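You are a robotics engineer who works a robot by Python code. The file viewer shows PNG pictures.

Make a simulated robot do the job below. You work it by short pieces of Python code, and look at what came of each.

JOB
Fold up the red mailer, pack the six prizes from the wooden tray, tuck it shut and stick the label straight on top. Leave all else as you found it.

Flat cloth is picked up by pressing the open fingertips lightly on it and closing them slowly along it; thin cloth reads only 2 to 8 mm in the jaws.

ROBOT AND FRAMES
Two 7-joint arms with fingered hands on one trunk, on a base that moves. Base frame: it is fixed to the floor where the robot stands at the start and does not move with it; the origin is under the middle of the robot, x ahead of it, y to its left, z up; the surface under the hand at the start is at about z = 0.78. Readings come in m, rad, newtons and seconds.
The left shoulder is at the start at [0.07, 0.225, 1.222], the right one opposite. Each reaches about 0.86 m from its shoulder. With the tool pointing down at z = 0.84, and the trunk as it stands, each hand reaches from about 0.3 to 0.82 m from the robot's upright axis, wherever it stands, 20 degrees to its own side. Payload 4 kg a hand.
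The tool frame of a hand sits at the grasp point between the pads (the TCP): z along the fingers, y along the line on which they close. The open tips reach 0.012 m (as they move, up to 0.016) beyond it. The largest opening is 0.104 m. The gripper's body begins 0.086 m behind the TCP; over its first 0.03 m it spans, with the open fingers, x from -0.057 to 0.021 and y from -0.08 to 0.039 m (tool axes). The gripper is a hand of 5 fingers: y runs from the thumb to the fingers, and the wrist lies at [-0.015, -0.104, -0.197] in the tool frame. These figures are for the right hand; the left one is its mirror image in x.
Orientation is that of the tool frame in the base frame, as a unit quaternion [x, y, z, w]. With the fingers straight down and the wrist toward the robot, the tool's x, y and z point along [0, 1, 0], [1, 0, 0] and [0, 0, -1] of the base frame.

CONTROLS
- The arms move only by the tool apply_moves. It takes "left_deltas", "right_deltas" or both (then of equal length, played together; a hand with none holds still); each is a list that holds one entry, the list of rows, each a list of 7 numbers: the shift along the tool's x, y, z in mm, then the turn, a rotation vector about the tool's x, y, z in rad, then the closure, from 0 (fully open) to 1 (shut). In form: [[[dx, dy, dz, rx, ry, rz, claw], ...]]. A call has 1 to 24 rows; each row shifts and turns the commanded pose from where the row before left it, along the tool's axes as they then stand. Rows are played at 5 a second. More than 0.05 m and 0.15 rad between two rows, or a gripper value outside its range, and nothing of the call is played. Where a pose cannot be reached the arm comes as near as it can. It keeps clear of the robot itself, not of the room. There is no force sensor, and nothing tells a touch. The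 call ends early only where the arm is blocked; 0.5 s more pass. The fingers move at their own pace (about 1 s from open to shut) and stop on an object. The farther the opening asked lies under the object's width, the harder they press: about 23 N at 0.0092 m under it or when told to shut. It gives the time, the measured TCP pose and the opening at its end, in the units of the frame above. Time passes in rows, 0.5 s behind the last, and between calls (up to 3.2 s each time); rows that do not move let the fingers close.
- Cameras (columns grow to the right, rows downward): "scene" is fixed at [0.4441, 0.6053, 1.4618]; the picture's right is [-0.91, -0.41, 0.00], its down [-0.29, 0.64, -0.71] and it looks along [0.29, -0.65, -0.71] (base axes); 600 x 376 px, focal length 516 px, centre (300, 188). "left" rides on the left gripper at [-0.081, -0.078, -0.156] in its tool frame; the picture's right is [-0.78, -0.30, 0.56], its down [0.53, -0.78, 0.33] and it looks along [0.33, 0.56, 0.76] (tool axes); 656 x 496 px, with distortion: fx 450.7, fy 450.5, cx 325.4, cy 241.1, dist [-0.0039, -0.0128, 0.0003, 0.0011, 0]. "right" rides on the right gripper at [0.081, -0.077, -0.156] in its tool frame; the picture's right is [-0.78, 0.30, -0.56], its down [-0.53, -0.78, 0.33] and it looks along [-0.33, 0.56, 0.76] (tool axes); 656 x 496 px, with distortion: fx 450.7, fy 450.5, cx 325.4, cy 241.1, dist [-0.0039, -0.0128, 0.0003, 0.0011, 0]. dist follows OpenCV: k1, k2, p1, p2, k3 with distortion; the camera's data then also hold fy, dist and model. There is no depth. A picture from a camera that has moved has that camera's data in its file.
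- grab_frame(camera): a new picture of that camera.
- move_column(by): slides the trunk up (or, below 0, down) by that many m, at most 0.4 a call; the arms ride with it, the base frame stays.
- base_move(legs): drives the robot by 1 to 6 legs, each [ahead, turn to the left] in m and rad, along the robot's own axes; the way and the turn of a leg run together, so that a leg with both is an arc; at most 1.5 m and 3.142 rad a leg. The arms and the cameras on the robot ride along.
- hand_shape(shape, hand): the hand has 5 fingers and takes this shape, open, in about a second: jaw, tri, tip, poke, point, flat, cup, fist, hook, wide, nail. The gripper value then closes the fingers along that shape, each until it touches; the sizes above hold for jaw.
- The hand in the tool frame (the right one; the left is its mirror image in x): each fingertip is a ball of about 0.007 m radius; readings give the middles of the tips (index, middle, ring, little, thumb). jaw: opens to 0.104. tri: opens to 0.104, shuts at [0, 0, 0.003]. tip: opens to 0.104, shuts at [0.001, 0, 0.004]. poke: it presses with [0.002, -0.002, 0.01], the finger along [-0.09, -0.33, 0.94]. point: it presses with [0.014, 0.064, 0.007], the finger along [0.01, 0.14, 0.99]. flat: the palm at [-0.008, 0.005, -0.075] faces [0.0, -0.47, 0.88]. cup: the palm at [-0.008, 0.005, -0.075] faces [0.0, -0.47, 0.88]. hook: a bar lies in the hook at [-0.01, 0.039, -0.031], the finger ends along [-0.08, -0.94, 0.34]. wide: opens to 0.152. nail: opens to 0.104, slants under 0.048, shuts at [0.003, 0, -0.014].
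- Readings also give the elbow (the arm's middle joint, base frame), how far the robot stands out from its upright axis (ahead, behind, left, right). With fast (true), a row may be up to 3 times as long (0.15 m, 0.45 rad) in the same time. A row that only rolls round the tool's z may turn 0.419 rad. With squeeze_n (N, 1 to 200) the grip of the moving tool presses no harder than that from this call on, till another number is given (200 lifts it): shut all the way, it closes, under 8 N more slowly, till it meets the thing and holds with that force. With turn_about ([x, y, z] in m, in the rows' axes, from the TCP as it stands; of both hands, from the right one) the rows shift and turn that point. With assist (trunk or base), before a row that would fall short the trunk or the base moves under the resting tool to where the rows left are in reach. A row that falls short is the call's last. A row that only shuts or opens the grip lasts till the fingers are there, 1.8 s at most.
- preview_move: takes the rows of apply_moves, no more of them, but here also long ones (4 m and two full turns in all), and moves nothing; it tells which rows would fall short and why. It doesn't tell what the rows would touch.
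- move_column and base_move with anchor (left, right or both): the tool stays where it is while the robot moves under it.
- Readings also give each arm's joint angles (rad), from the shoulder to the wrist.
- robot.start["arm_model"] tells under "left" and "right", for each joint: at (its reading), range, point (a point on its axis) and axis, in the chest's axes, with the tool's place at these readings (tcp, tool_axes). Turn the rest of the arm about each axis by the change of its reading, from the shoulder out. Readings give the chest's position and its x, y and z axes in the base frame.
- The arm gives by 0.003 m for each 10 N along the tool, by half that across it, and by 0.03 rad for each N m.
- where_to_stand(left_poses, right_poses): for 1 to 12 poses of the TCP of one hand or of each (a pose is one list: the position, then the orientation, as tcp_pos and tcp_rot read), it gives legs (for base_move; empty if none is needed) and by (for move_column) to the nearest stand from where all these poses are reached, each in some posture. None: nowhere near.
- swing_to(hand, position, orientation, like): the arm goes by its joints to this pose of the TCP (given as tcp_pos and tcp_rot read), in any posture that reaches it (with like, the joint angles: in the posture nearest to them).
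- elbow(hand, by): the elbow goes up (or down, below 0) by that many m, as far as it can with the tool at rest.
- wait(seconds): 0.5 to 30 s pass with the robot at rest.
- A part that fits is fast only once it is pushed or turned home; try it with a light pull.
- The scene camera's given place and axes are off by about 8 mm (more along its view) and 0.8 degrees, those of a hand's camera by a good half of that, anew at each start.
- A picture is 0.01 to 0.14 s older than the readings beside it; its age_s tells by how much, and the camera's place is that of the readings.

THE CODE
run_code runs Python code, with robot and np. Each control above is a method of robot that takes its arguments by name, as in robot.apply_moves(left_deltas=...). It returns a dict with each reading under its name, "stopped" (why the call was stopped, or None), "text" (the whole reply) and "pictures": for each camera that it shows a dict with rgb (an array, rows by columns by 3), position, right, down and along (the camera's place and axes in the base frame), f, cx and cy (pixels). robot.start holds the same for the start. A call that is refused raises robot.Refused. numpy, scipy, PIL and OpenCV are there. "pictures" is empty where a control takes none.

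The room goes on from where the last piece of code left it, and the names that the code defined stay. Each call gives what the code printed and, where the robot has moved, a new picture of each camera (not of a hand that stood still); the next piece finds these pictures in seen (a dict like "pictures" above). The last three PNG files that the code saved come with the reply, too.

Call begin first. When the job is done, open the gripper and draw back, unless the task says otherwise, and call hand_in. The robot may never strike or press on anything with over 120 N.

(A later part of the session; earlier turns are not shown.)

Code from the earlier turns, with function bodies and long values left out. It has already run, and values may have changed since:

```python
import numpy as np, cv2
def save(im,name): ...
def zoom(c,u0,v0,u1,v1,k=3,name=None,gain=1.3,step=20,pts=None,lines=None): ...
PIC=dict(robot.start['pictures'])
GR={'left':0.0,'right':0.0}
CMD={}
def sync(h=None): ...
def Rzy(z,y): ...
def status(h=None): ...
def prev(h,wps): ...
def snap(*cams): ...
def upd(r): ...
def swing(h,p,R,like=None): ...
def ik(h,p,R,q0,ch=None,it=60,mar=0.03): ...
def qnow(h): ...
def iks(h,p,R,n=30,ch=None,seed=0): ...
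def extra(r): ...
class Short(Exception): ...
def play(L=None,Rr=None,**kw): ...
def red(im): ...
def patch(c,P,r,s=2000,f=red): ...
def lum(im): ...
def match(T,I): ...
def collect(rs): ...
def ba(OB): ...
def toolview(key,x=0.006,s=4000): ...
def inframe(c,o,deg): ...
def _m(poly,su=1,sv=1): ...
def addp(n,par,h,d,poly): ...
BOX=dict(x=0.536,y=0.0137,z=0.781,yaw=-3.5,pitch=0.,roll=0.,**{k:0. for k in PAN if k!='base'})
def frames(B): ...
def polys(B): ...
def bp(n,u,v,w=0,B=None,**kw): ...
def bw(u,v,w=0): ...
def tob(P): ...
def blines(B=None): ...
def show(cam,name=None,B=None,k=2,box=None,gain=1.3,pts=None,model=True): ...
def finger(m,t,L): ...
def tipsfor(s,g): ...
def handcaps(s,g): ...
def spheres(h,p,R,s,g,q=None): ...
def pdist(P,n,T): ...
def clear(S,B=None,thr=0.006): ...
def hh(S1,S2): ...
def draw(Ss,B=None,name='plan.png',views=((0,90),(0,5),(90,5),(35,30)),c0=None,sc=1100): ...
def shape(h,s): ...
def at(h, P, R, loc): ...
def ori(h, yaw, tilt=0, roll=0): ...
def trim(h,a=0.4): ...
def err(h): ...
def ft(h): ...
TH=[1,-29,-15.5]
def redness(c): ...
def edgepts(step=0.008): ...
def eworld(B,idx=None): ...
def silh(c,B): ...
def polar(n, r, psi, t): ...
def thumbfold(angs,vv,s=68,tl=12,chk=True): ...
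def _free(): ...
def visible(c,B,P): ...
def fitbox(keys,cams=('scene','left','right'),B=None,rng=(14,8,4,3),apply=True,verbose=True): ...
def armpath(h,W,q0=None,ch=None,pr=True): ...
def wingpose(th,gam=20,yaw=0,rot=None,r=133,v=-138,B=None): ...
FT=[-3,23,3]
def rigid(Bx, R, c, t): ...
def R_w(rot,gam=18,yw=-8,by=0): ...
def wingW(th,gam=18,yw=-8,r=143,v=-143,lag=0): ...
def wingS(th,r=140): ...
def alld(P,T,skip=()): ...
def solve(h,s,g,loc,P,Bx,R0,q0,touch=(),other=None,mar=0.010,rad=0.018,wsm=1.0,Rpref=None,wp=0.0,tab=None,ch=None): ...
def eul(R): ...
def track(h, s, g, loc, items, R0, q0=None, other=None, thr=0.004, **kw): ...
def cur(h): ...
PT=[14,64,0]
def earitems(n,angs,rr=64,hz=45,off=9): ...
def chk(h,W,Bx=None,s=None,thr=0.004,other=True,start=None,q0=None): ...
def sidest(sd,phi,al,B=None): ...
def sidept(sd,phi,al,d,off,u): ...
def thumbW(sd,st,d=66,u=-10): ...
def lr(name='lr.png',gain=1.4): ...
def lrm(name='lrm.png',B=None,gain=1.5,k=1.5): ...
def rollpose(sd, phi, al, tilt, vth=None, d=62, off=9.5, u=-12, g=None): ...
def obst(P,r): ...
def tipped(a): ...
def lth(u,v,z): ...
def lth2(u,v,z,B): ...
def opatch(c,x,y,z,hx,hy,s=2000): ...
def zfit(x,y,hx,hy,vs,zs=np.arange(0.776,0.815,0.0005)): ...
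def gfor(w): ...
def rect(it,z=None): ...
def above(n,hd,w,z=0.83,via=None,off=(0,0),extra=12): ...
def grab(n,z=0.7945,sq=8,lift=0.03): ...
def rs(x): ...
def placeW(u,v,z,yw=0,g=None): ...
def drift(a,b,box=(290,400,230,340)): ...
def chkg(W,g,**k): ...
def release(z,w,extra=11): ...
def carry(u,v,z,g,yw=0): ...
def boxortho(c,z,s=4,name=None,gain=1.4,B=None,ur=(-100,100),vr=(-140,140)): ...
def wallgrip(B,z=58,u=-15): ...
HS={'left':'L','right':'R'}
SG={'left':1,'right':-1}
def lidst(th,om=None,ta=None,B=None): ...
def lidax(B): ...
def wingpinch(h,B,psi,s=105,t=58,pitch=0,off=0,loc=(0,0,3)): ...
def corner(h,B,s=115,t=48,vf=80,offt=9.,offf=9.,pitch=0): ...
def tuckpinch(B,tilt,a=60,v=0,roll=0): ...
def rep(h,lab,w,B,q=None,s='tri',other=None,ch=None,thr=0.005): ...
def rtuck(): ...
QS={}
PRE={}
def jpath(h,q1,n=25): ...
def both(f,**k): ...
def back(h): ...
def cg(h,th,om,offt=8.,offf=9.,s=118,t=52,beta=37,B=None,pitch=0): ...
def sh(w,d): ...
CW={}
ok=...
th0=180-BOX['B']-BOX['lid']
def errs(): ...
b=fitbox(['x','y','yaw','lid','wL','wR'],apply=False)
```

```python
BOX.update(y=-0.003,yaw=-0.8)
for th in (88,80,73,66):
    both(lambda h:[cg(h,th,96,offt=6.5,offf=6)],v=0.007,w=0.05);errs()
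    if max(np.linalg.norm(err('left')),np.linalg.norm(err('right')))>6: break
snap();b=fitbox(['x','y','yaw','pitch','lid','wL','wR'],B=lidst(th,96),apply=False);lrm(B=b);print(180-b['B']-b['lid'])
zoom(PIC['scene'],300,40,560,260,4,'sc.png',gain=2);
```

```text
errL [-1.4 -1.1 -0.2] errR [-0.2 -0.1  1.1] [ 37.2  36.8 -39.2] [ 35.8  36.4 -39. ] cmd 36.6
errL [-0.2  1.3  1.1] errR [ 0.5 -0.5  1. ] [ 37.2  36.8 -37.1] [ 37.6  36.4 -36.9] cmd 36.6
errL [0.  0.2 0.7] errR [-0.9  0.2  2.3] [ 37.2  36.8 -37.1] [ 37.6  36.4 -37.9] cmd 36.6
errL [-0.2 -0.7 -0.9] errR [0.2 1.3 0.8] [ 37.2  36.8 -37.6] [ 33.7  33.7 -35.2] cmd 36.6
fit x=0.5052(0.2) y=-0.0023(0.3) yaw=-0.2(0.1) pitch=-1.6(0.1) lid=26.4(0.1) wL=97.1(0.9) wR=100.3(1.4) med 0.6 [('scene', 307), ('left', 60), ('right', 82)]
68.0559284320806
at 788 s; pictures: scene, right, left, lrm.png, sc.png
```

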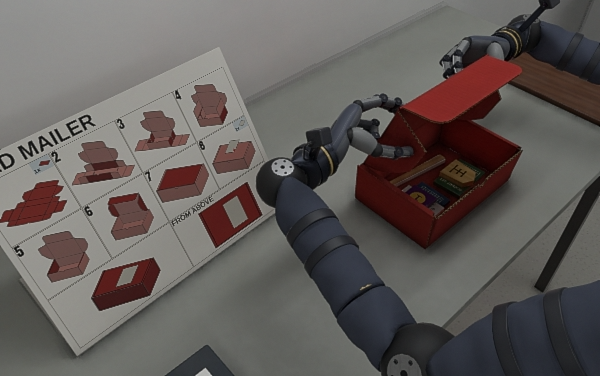

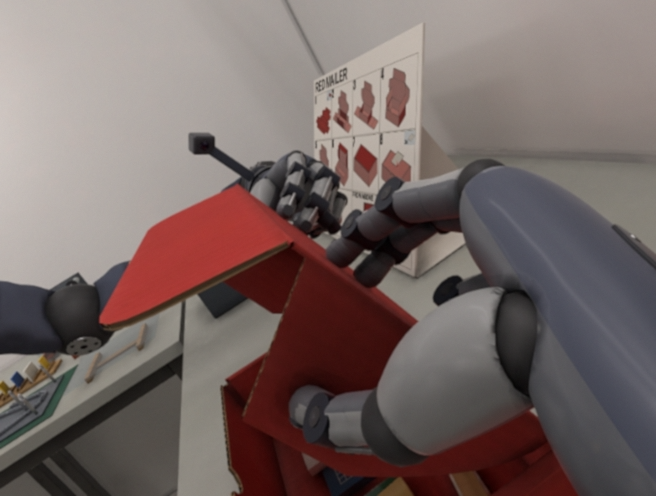

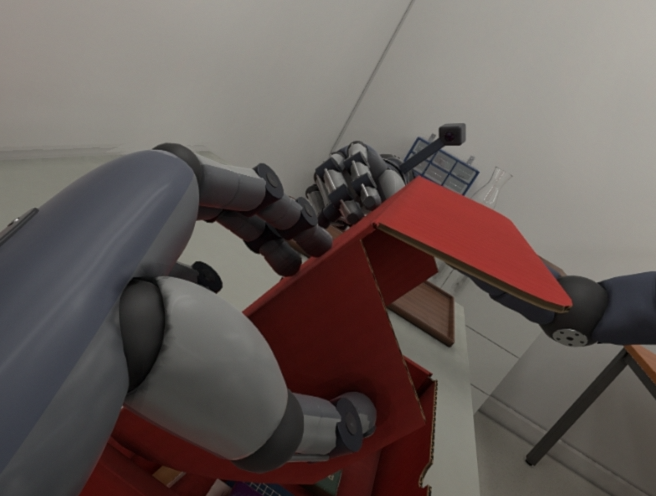

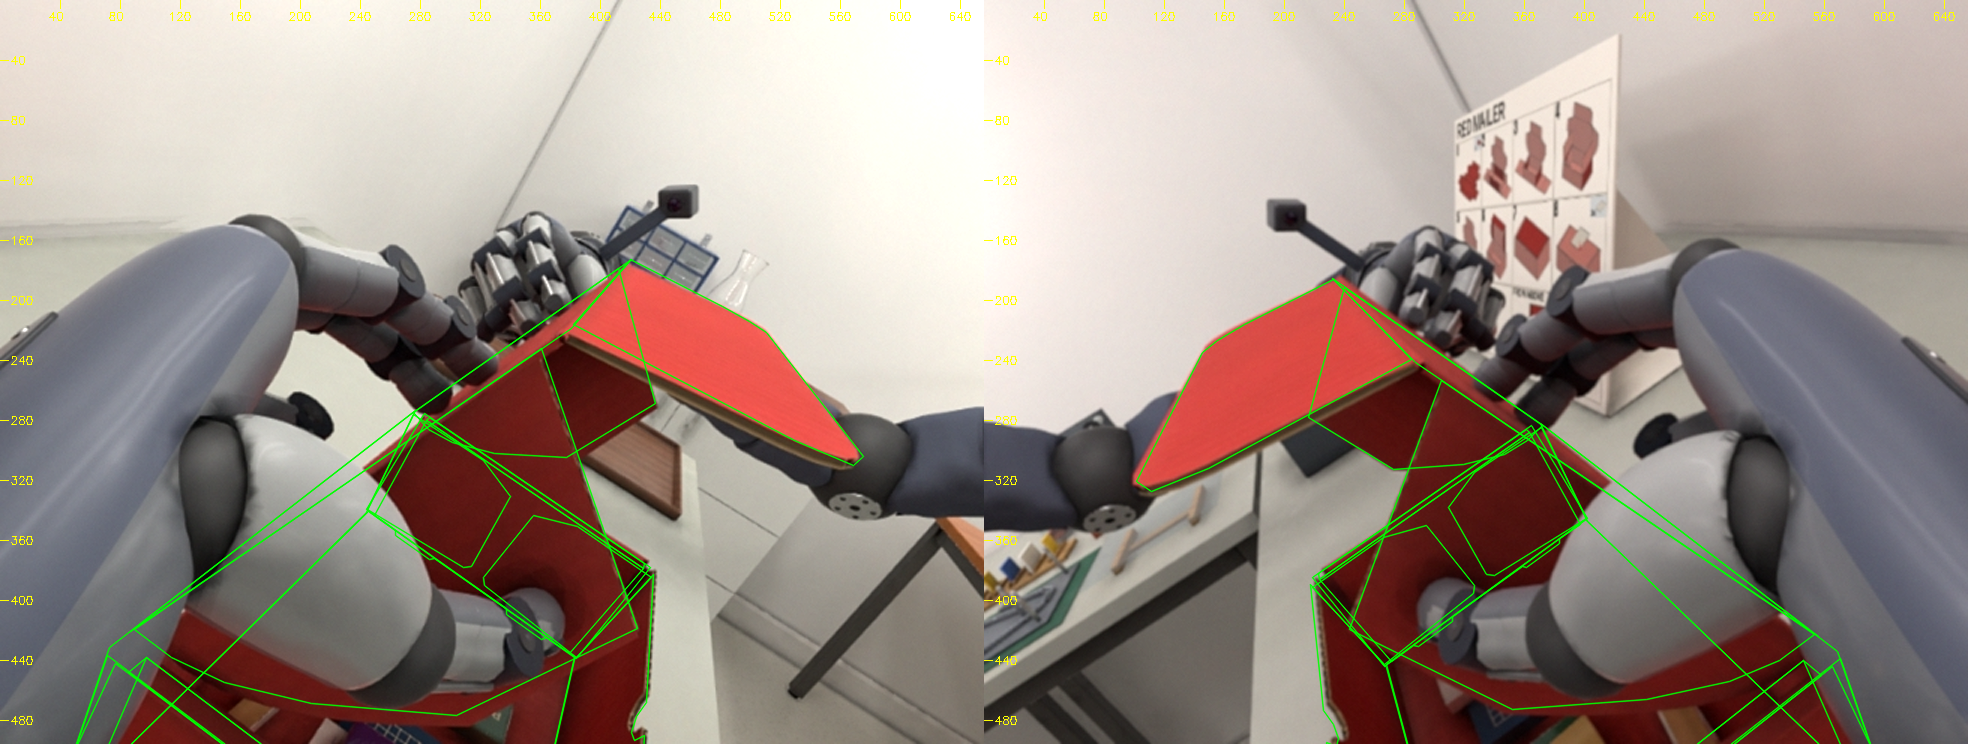

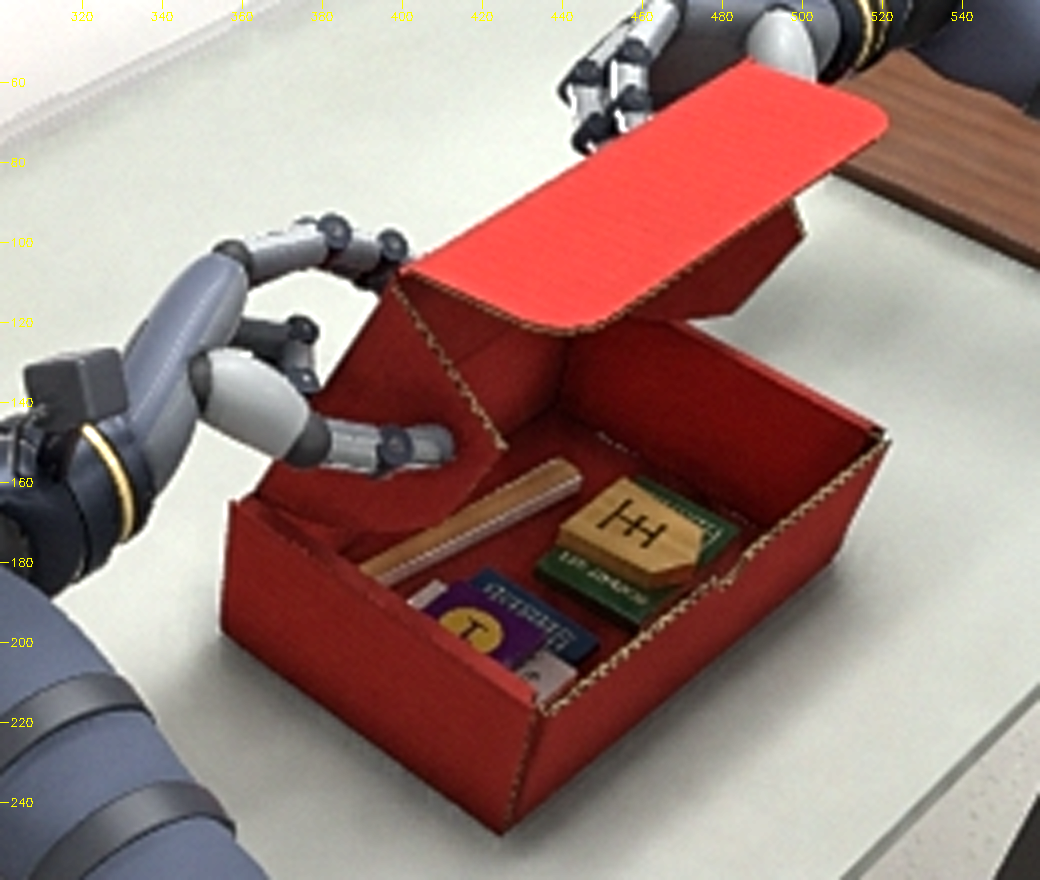

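```python
for th,om in ((58,95),(50,94),(43,93),(36,92)):
    both(lambda h:[cg(h,th,om,offt=6.5,offf=6)],v=0.007,w=0.05);errs()
    if max(np.linalg.norm(err('left')),np.linalg.norm(err('right')))>6: break
snap();b=fitbox(['x','y','yaw','B','lid','tuck'],B=lidst(th,93),apply=False);lrm(B=b);print(180-b['B']-b['lid'])
zoom(PIC['scene'],300,40,560,260,4,'sc.png',gain=2);
```

```text
errL [ 0.8 -0.2  0.1] errR [2.  1.3 0.9] [ 36.1  36.8 -38.4] [ 35.4  33.8 -36.3] cmd 36.5
errL [ 0.1 -0.9  1.7] errR [1.6 1.7 1.9] [ 34.   34.6 -35.1] [ 35.4  33.8 -37.7] cmd 36.5
errL [ 0.9 -0.8  0.5] errR [-0.8  0.9  1.9] [ 35.   34.8 -37.4] [ 35.4  35.5 -37.7] cmd 36.5
errL [ 0.8 -0.  -0.4] errR [-1.   1.8  0.7] [ 35.   34.8 -37.4] [ 35.4  35.5 -37.7] cmd 36.4
fit x=0.5043(0.1) y=-0.0029(0.4) yaw=-0.7(0.1) B=89.7(0.1) lid=54.0(0.2) tuck=62.6(0.2) med 0.56 [('scene', 218), ('left', 90), ('right', 99)]
36.320484978340254
at 792 s; pictures: scene, right, left, lrm.png, sc.png
```

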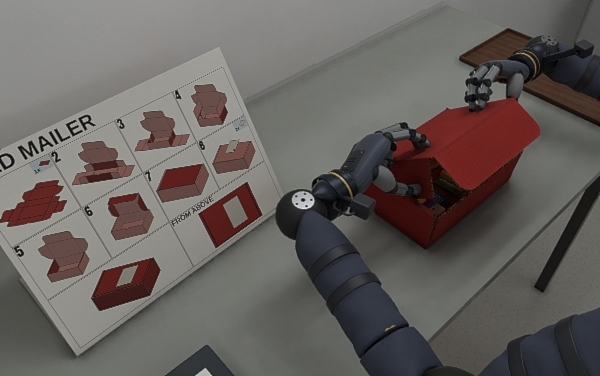

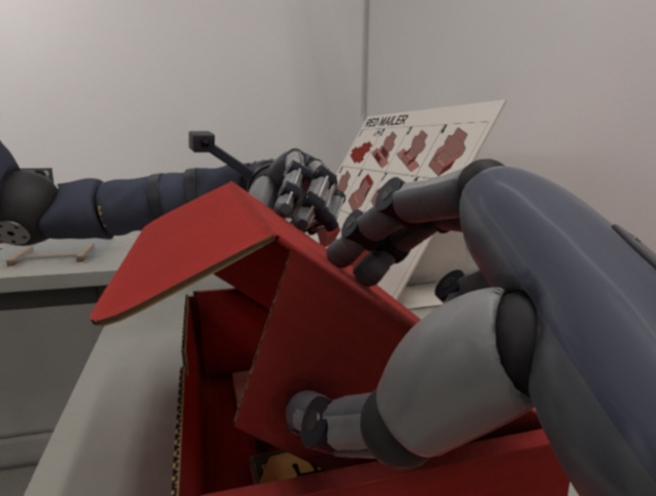

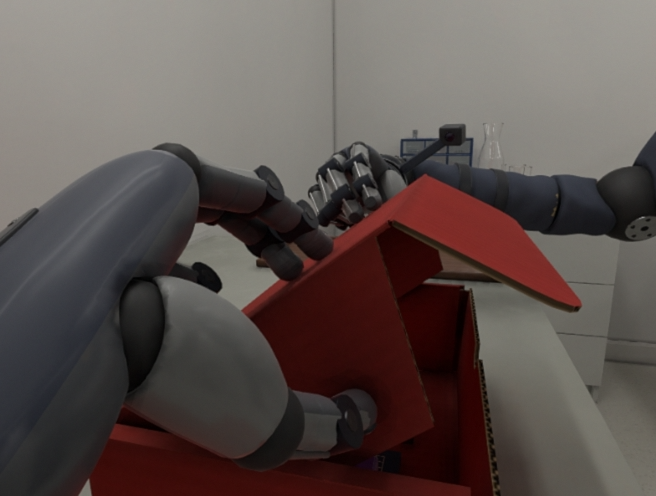

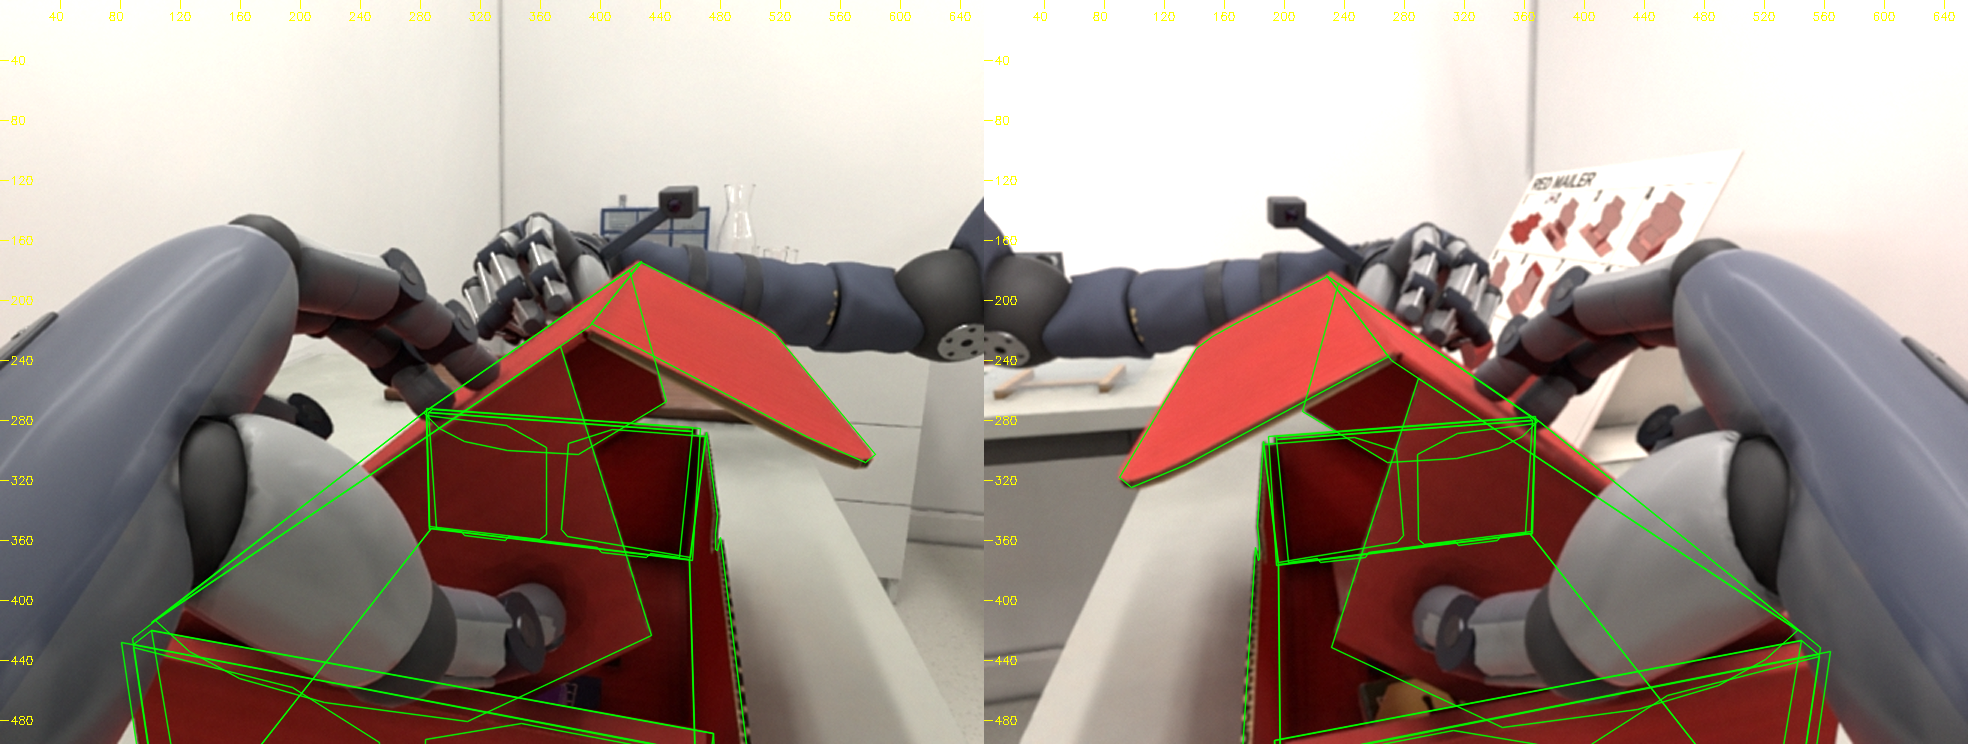

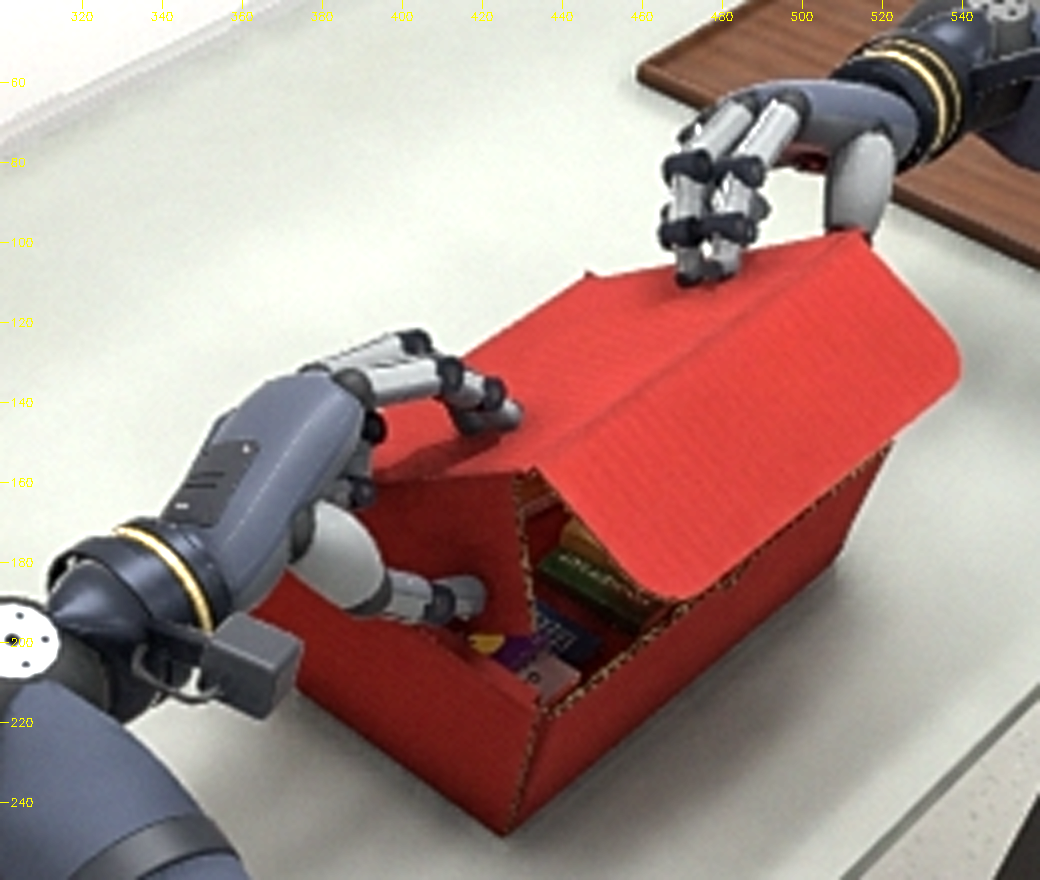

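```python
import inspect
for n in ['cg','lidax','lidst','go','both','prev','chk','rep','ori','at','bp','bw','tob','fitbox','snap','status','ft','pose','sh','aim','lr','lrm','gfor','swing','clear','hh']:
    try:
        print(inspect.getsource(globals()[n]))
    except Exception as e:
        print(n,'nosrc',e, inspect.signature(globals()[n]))
print(BOX); print(b)
print(TH,FT,PT,HS,SG)
status()
```

```text
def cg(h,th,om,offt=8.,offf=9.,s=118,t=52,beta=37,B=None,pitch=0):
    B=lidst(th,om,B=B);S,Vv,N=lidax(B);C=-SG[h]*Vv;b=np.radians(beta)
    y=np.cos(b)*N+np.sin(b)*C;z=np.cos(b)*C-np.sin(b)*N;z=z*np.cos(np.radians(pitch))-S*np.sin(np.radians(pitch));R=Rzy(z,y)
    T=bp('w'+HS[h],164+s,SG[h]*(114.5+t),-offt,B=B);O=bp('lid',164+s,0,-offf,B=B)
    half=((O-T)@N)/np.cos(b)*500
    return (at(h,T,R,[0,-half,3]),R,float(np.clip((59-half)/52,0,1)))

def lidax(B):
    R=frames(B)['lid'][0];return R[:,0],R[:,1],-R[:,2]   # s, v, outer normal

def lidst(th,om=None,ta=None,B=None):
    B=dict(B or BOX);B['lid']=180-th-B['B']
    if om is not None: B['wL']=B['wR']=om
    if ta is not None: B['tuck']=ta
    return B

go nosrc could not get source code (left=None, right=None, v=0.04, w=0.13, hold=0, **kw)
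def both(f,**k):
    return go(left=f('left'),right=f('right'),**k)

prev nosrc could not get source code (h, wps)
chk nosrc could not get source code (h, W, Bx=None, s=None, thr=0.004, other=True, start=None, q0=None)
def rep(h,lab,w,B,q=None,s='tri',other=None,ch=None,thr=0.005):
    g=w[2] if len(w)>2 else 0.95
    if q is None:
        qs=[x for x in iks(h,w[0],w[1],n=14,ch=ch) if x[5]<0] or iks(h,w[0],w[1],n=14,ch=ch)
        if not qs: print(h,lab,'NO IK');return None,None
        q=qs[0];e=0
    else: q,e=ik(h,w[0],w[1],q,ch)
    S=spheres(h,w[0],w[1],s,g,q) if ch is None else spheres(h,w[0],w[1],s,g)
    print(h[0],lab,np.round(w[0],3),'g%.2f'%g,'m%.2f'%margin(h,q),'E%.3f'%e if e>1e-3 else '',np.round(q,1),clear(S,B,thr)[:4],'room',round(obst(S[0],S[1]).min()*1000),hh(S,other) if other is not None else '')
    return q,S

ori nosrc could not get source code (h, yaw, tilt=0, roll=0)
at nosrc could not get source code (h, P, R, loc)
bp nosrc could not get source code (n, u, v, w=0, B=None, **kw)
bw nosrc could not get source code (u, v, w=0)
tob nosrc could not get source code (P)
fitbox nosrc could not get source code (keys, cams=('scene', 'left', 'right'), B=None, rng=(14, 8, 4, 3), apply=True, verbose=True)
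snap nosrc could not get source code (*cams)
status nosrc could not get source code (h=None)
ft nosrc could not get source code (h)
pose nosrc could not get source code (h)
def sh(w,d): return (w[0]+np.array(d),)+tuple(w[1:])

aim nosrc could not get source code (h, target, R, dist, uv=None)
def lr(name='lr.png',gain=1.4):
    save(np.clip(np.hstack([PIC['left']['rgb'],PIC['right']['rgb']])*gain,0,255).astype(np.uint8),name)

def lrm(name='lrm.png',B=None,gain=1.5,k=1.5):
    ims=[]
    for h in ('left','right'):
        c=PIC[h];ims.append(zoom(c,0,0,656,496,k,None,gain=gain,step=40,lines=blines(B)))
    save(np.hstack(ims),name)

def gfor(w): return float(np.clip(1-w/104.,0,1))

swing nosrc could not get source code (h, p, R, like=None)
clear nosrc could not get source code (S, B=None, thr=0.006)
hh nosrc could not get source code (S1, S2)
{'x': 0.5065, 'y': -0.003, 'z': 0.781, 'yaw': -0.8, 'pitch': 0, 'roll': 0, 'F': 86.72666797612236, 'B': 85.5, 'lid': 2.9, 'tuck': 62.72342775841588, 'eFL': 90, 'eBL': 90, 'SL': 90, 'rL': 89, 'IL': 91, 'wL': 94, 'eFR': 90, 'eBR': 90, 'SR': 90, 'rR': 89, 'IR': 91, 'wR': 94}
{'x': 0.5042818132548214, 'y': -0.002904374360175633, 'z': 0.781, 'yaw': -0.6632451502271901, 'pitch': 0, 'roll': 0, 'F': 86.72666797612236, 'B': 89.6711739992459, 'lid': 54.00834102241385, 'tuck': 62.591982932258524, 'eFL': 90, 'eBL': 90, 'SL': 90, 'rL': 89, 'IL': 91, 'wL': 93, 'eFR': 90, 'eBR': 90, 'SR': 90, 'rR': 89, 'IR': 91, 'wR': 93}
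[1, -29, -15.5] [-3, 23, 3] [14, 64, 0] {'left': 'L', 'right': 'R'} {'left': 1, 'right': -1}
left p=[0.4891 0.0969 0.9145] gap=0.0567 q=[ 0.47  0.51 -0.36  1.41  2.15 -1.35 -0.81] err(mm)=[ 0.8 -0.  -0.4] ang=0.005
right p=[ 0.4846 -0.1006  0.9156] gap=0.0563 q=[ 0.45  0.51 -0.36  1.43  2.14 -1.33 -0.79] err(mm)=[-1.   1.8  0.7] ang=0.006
at 792 s; pictures: none, as the robot has not moved
```

```python
snap('scene','left','right')
lr()
c=PIC['scene']
save(zoom(c,180,60,480,300,4,None,gain=1.2,step=40,lines=blines(b)),'s.png')
```

```text
at 792 s; pictures: lr.png, s.png
```

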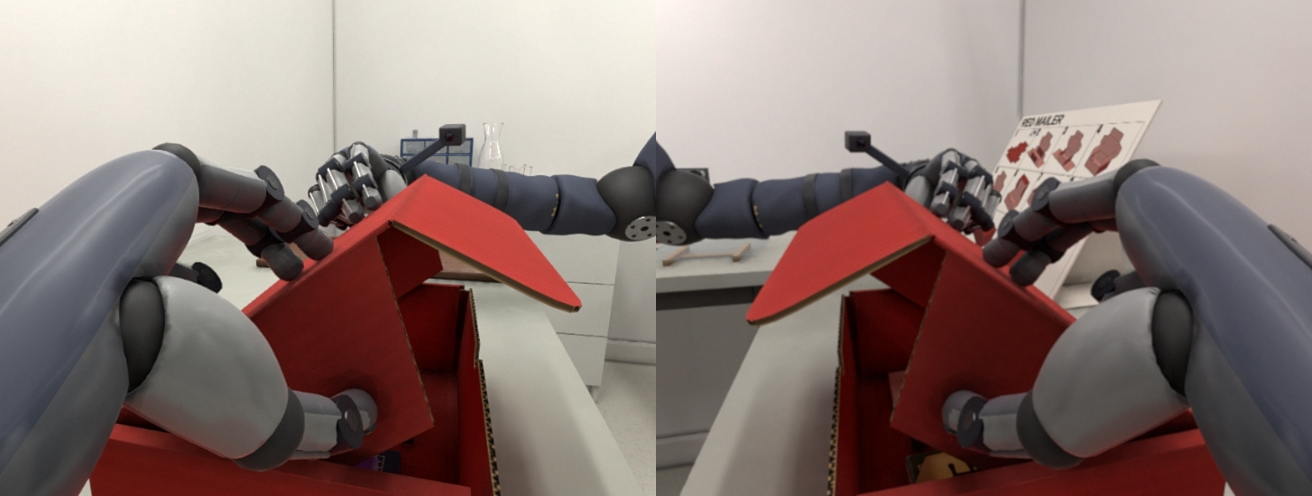

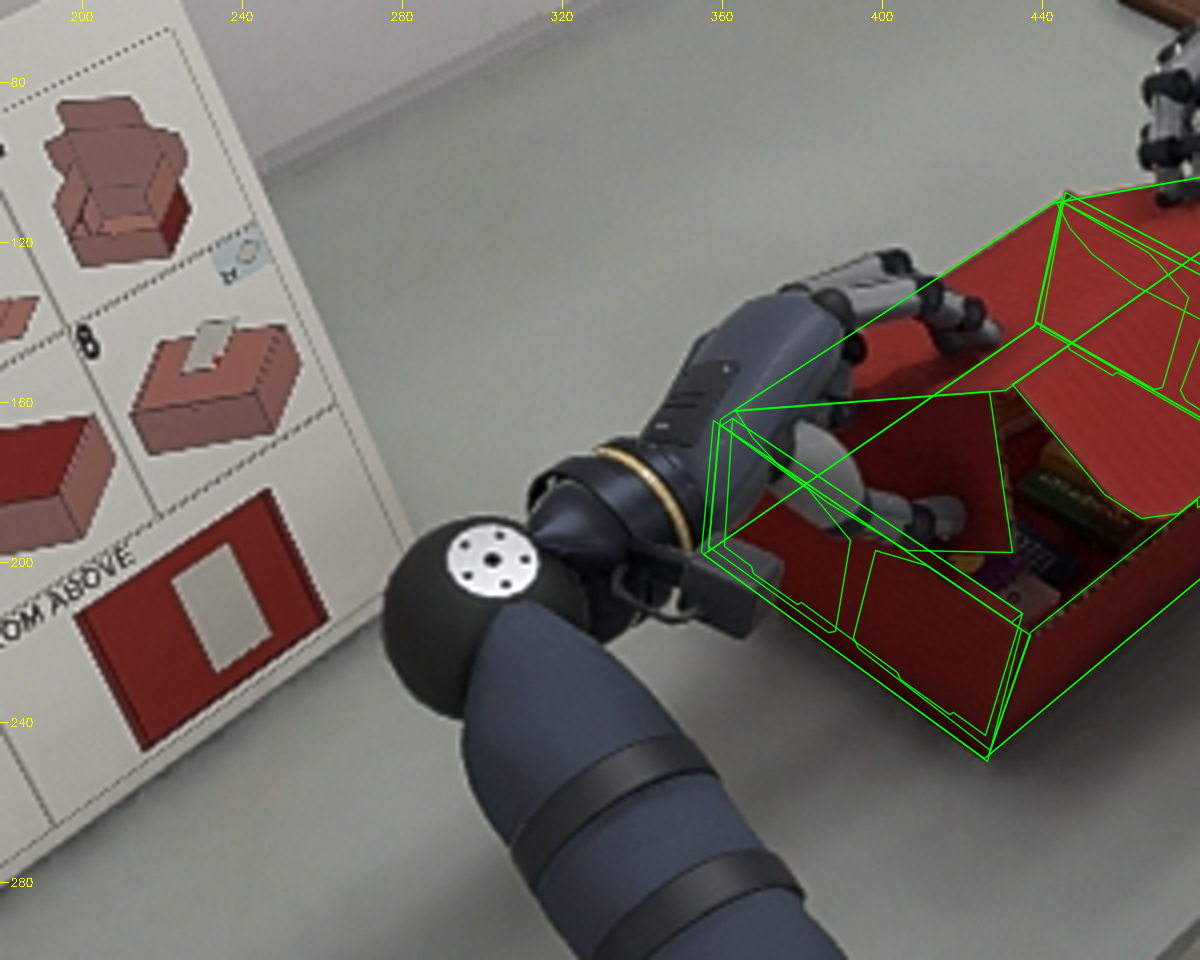

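```python
def cgo(h,th,dv=0,dn=0):
    w=cg(h,th,92,offt=6.5,offf=6)
    S,Vv,N=lidax(lidst(th))
    return sh(w,SG[h]*Vv*dv/1000+N*dn/1000)
for h in ('left','right'):
    print(np.round(CMD[h][0],4), np.round(cgo(h,36)[0],4))
    W=[cgo(h,33),cgo(h,33,8),cgo(h,33,22)]
    prev(h,W)
    for w in W: rep(h,'',w,lidst(33,91,62.6,B=b),q=qnow(h))
```

```text
[0.4883 0.0969 0.9149] [0.4883 0.0969 0.9149]
l  [0.486 0.097 0.909] g0.43 m0.65  [ 0.5  0.5 -0.4  1.4  2.1 -1.4 -0.9] [('wL', 'th', -1), ('lid', 'f1', 2), ('lid', 'f0', 3)] room 66 
l  [0.486 0.105 0.909] g0.43 m0.64  [ 0.5  0.5 -0.3  1.4  2.2 -1.4 -0.9] [('lid', 'f1', 2), ('lid', 'f0', 3)] room 68 
l  [0.486 0.119 0.909] g0.43 m0.61  [ 0.5  0.5 -0.3  1.4  2.2 -1.4 -0.9] [('lid', 'f1', 2), ('lid', 'f0', 3)] room 71 
[ 0.4856 -0.1024  0.9149] [ 0.4856 -0.1024  0.9149]
r  [ 0.483 -0.102  0.909] g0.43 m0.68  [ 0.4  0.5 -0.3  1.4  2.1 -1.3 -0.8] [('wR', 'th', -1), ('lid', 'f1', 2), ('lid', 'f0', 3)] room 63 
r  [ 0.483 -0.11   0.909] g0.43 m0.66  [ 0.4  0.5 -0.3  1.4  2.1 -1.3 -0.9] [('lid', 'f1', 2), ('lid', 'f0', 3)] room 65 
r  [ 0.483 -0.124  0.909] g0.43 m0.63  [ 0.4  0.5 -0.3  1.4  2.2 -1.4 -0.9] [('lid', 'f1', 2), ('lid', 'f0', 2)] room 66
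at 792 s; pictures: scene
```

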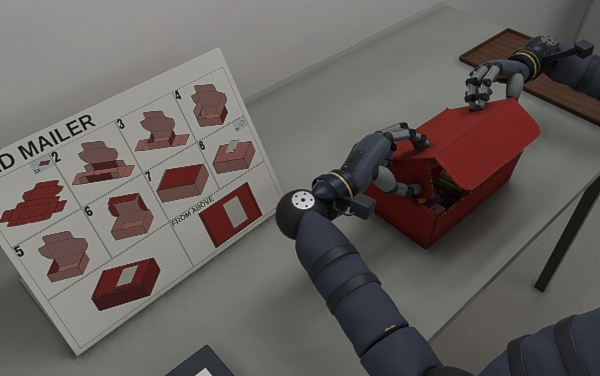

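```python
both(lambda h:[cgo(h,33),cgo(h,33,8),cgo(h,33,22)],v=0.02,hold=1)
status()
snap('scene','left','right')
b2=fitbox(['x','y','yaw','B','lid','tuck'],B=lidst(33,91,62.6,B=b),apply=False)
print(b2)
lrm(B=b2)
```

```text
left p=[0.4871 0.1176 0.9087] gap=0.0596 q=[ 0.45  0.53 -0.33  1.39  2.17 -1.39 -0.87] err(mm)=[ 1.  -1.3 -0.5] ang=0.005
right p=[ 0.4839 -0.1226  0.9097] gap=0.0586 q=[ 0.44  0.54 -0.34  1.42  2.18 -1.36 -0.87] err(mm)=[1.2 1.7 0.5] ang=0.007
fit x=0.5036(0.1) y=-0.0028(0.2) yaw=-0.2(0.1) B=88.6(0.2) lid=58.1(0.3) tuck=61.1(0.3) med 0.65 [('scene', 227), ('left', 85), ('right', 89)]
{'x': 0.5035935185499106, 'y': -0.00281523117139962, 'z': 0.781, 'yaw': -0.2395271714558834, 'pitch': 0, 'roll': 0, 'F': 86.72666797612236, 'B': 88.59522429482286, 'lid': 58.08702749489554, 'tuck': 61.090157289281315, 'eFL': 90, 'eBL': 90, 'SL': 90, 'rL': 89, 'IL': 91, 'wL': 91, 'eFR': 90, 'eBR': 90, 'SR': 90, 'rR': 89, 'IR': 91, 'wR': 91}
at 794 s; pictures: scene, right, left, lrm.png
```

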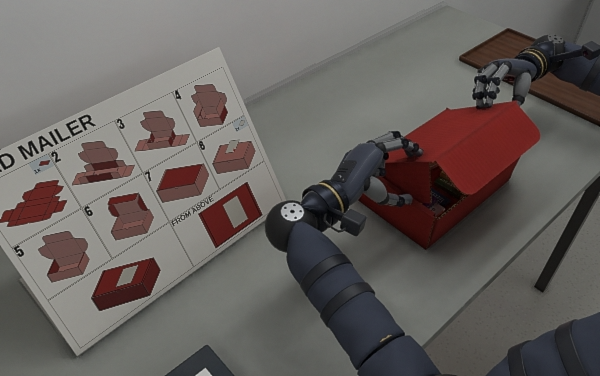

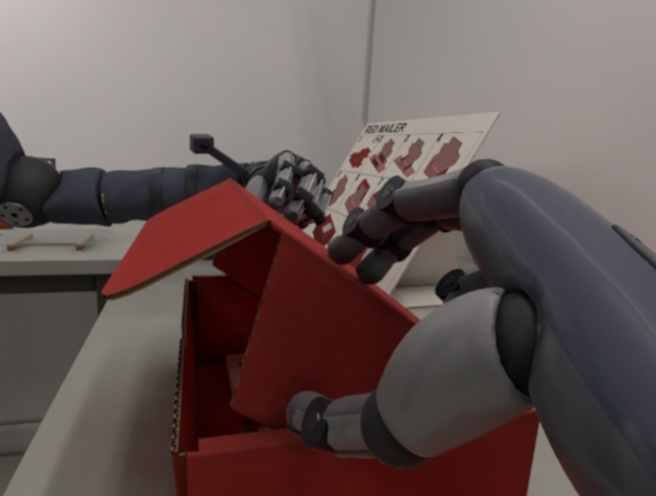

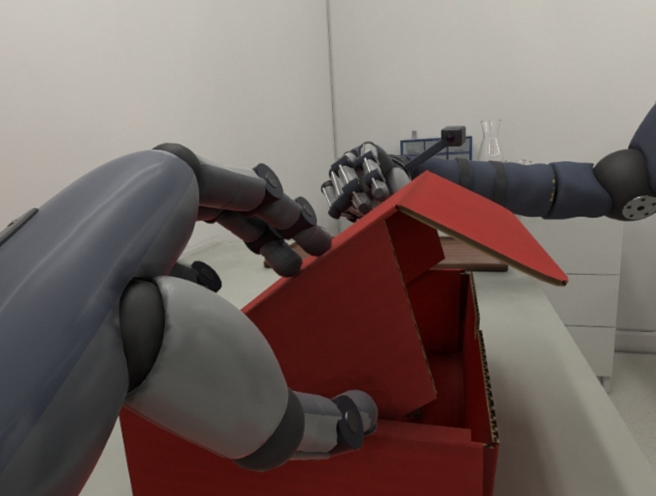

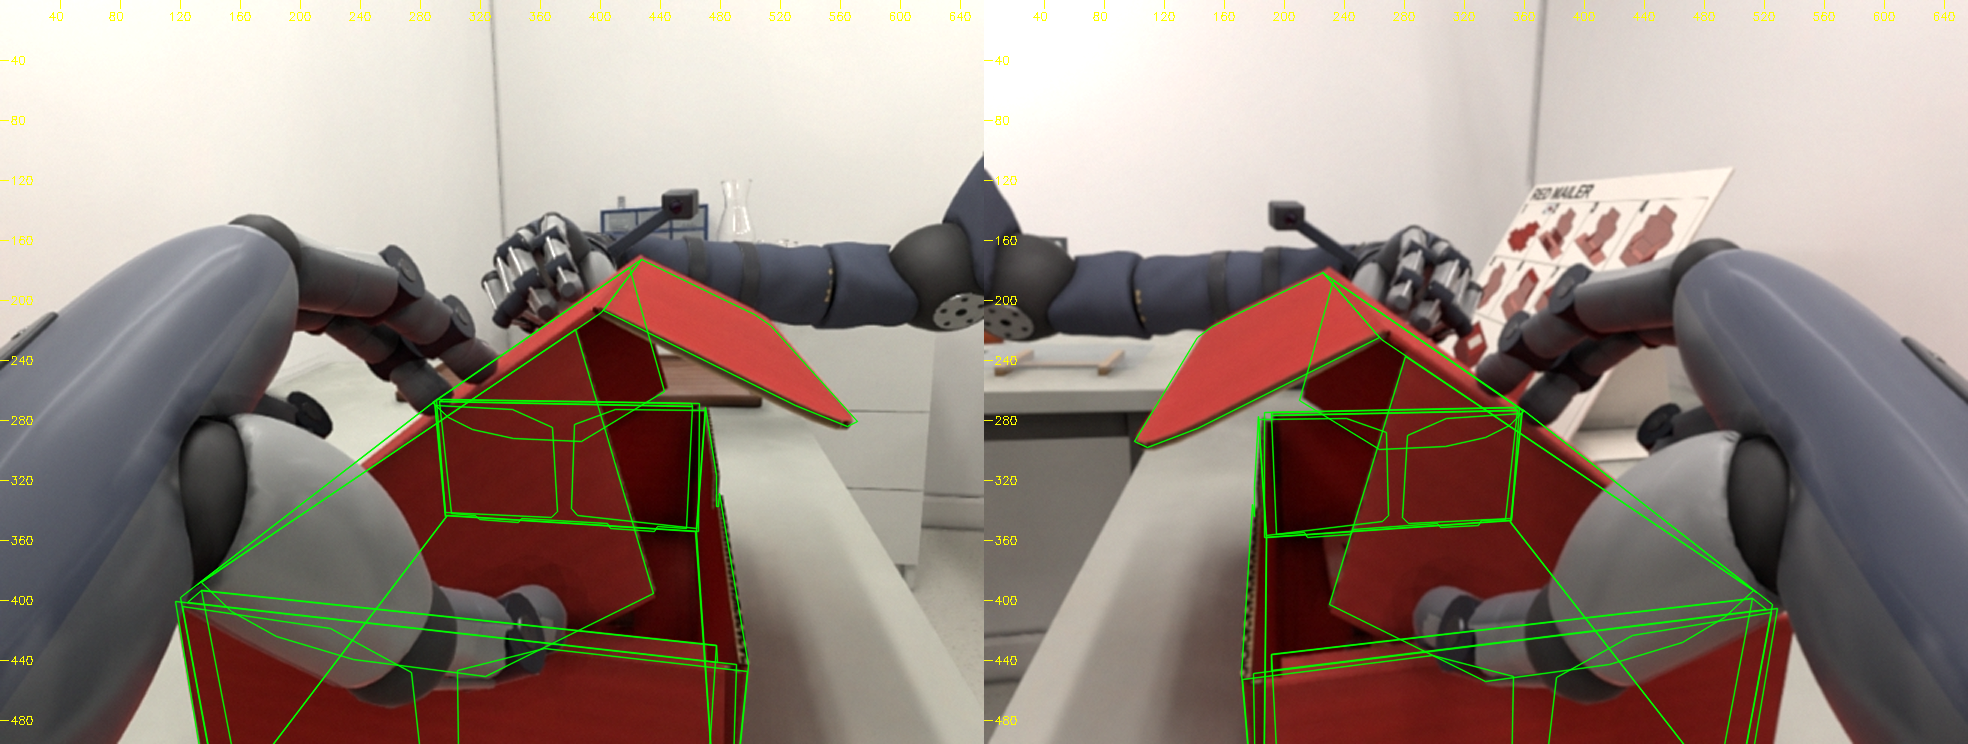

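```python
BOX.update(x=0.5036,y=-0.0028,yaw=-0.3,B=88.6,wL=91,wR=91,tuck=61.5)
def cgo(h,th,dv=0,dn=0):
    w=cg(h,th,92,offt=6.5,offf=8)
    S,Vv,N=lidax(lidst(th))
    return sh(w,SG[h]*Vv*dv/1000+N*dn/1000)
for h in ('left','right'):
    print(np.round(CMD[h][0],4), np.round(cgo(h,33,22)[0],4))
    W=[cgo(h,27,24),cgo(h,40,24)]
    prev(h,W)
    for w,t in zip(W,(27,40)): rep(h,'',w,lidst(t),q=qnow(h))
both(lambda h:[cgo(h,30,24),cgo(h,27,24)],v=0.02,hold=1)
snap('scene','left','right')
b2=fitbox(['x','y','yaw','B','lid','tuck'],B=lidst(27),apply=False); print(180-b2['B']-b2['lid'])
both(lambda h:[cgo(h,33,24),cgo(h,40,24)],v=0.02,hold=2)
status()
snap('scene','left','right')
b3=fitbox(['x','y','yaw','B','lid','tuck'],B=lidst(33),apply=False); print(180-b3['B']-b3['lid'])
lrm(B=b3)
```

```text
[0.4861 0.1189 0.9092] [0.4782 0.1182 0.9102]
l  [0.474 0.12  0.898] g0.41 m0.62  [ 0.4  0.5 -0.3  1.4  2.2 -1.4 -1. ] [('lid', 'f1', -1), ('lid', 'f0', 0)] room 64 
l  [0.485 0.12  0.923] g0.41 m0.64  [ 0.5  0.6 -0.3  1.4  2.2 -1.4 -0.7] [('lid', 'f1', -1), ('lid', 'f0', 0)] room 73 
[ 0.4827 -0.1243  0.9092] [ 0.477  -0.1236  0.9102]
r  [ 0.473 -0.126  0.898] g0.41 m0.63  [ 0.4  0.5 -0.3  1.4  2.2 -1.4 -1. ] [('lid', 'f1', -1), ('lid', 'f0', 0)] room 60 
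r  [ 0.484 -0.126  0.923] g0.41 m0.65  [ 0.5  0.6 -0.4  1.4  2.2 -1.4 -0.7] [('lid', 'f1', -1), ('lid', 'f0', 0)] room 72 
fit x=0.4958(0.1) y=-0.0016(0.2) yaw=0.2(0.1) B=89.8(0.2) lid=59.4(0.2) tuck=63.6(0.3) med 0.41 [('scene', 211), ('left', 89), ('right', 108)]
30.79936306714393
left p=[0.4847 0.1206 0.923 ] gap=0.0607 q=[ 0.46  0.57 -0.35  1.42  2.2  -1.36 -0.74] err(mm)=[-0.1  0.4 -0.3] ang=0.002
right p=[ 0.4834 -0.124   0.9247] gap=0.0622 q=[ 0.46  0.56 -0.35  1.42  2.19 -1.36 -0.73] err(mm)=[-0.1  1.6  1.4] ang=0.006
fit x=0.4959(0.1) y=-0.0026(0.3) yaw=0.1(0.1) B=88.8(0.1) lid=49.8(0.2) tuck=61.5(0.2) med 0.51 [('scene', 268), ('left', 81), ('right', 109)]
41.4691915929791
at 796 s; pictures: scene, right, left, lrm.png
```

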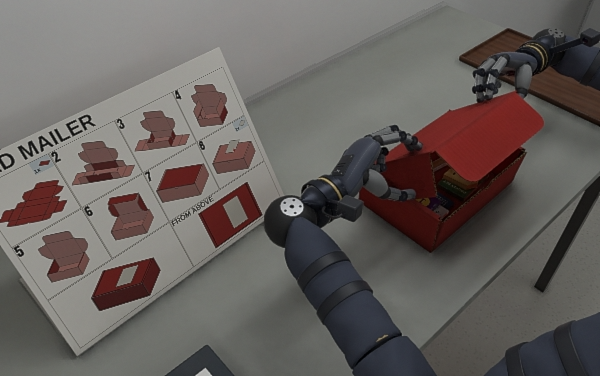

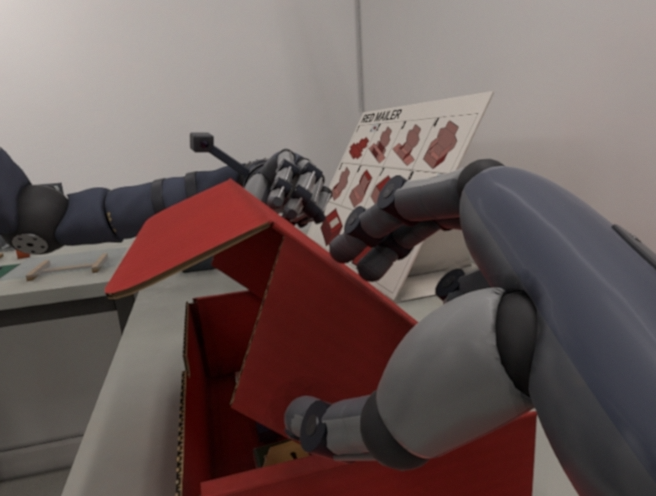

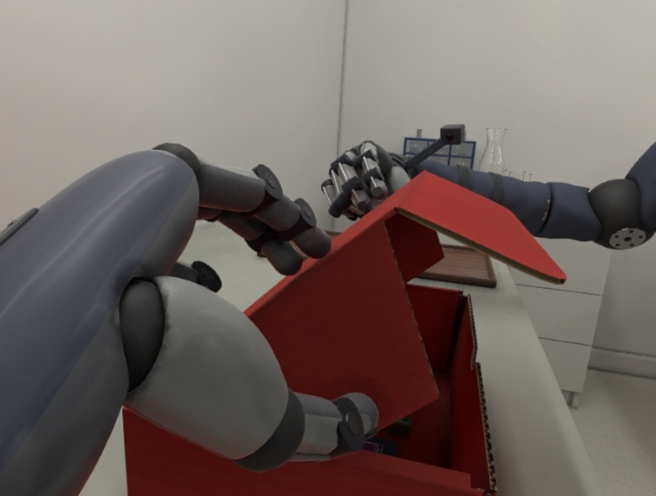

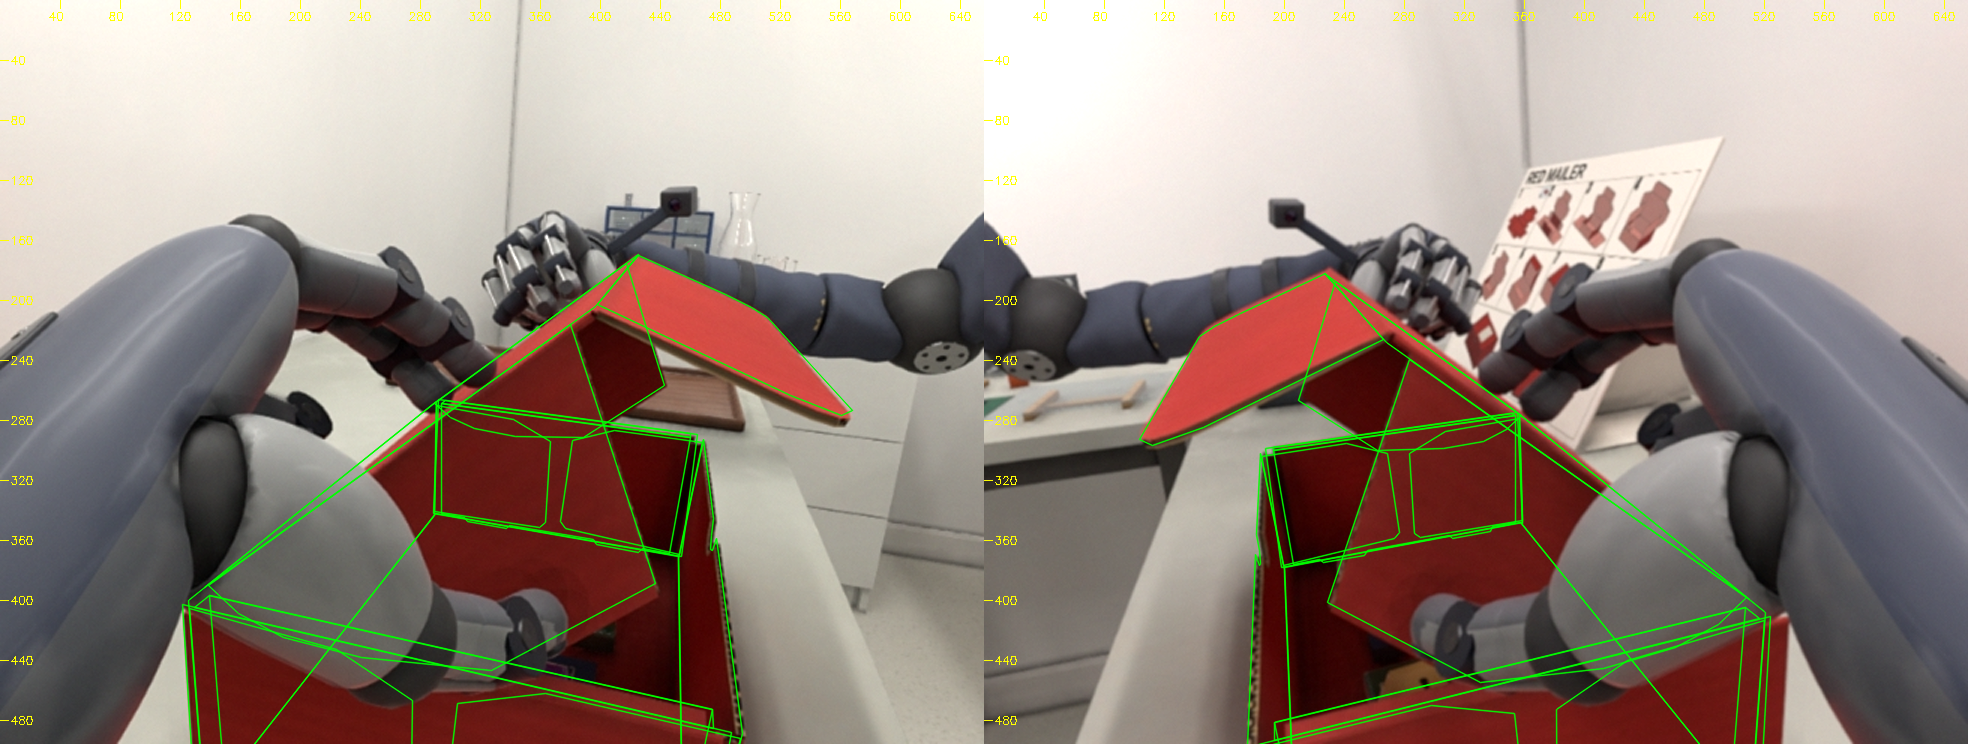

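```python
BOX.update(x=0.4959,y=-0.0025,yaw=0.1,B=89.2)
from scipy.spatial.transform import Rotation as Rot
def hrot(w,dth,B=None,keep=0.):
    # rotate hand pose about lid hinge, dth>0 opens the lid
    B=B or BOX
    P0=bp('lid',164,0,0,B=B);Vv=lidax(B)[1]
    M=Rot.from_rotvec(Vv*np.radians(dth)).as_matrix()
    return (P0+M@(w[0]-P0),M@w[1])+tuple(w[2:])
W0={h:(CMD[h][0].copy(),CMD[h][1].copy(),GR[h]) for h in ('left','right')}
print(type(CMD['left'][1]),GR)
for h in ('left','right'):
    W=[hrot(W0[h],-d) for d in (0,10,20,31)]
    prev(h,W)
    for w,t in zip(W,(41,31,21,10)): rep(h,t,w,lidst(t),q=qnow(h))
print(bp('lid',164,0,0),lidax(BOX))
```

```text
<class 'numpy.ndarray'> {'left': 0.40987963007542483, 'right': 0.4098796300754262}
l 41 [0.485 0.12  0.923] g0.41 m0.65  [ 0.5  0.6 -0.4  1.4  2.2 -1.4 -0.7] [('lid', 'f1', 4), ('lid', 'f0', 4)] room 75 
l 31 [0.476 0.12  0.906] g0.41 m0.64  [ 0.4  0.6 -0.3  1.4  2.2 -1.4 -0.9] [('lid', 'f1', 4), ('lid', 'f0', 4)] room 67 
l 21 [0.47  0.12  0.887] g0.41 m0.63  [ 0.4  0.5 -0.3  1.5  2.2 -1.4 -1.1] [('lid', 'f1', 4), ('lid', 'f0', 4)] room 69 
l 10 [0.467 0.12  0.866] g0.41 m0.60  [ 0.3  0.5 -0.3  1.5  2.1 -1.4 -1.3] [('lid', 'f1', 4), ('lid', 'f0', 4)] room 46 
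r 41 [ 0.484 -0.126  0.923] g0.41 m0.64  [ 0.5  0.6 -0.3  1.4  2.2 -1.4 -0.7] [('lid', 'f1', 3), ('lid', 'f0', 3)] room 72 
r 31 [ 0.475 -0.126  0.906] g0.41 m0.63  [ 0.4  0.5 -0.3  1.4  2.2 -1.4 -0.9] [('lid', 'f1', 3), ('lid', 'f0', 3)] room 63 
r 21 [ 0.469 -0.126  0.887] g0.41 m0.62  [ 0.4  0.5 -0.3  1.5  2.1 -1.4 -1.1] [('lid', 'f1', 3), ('lid', 'f0', 3)] room 55 
r 10 [ 0.466 -0.126  0.865] g0.41 m0.59  [ 0.3  0.5 -0.3  1.4  2.1 -1.4 -1.3] [('lid', 'f1', 3), ('lid', 'f0', 3)] room 45 
[ 0.579  -0.0024  0.863 ] (array([-0.0366, -0.0001,  0.9993]), array([-0.0017,  1.    ,  0.    ]), array([0.9993, 0.0017, 0.0366]))
at 796 s; pictures: scene
```

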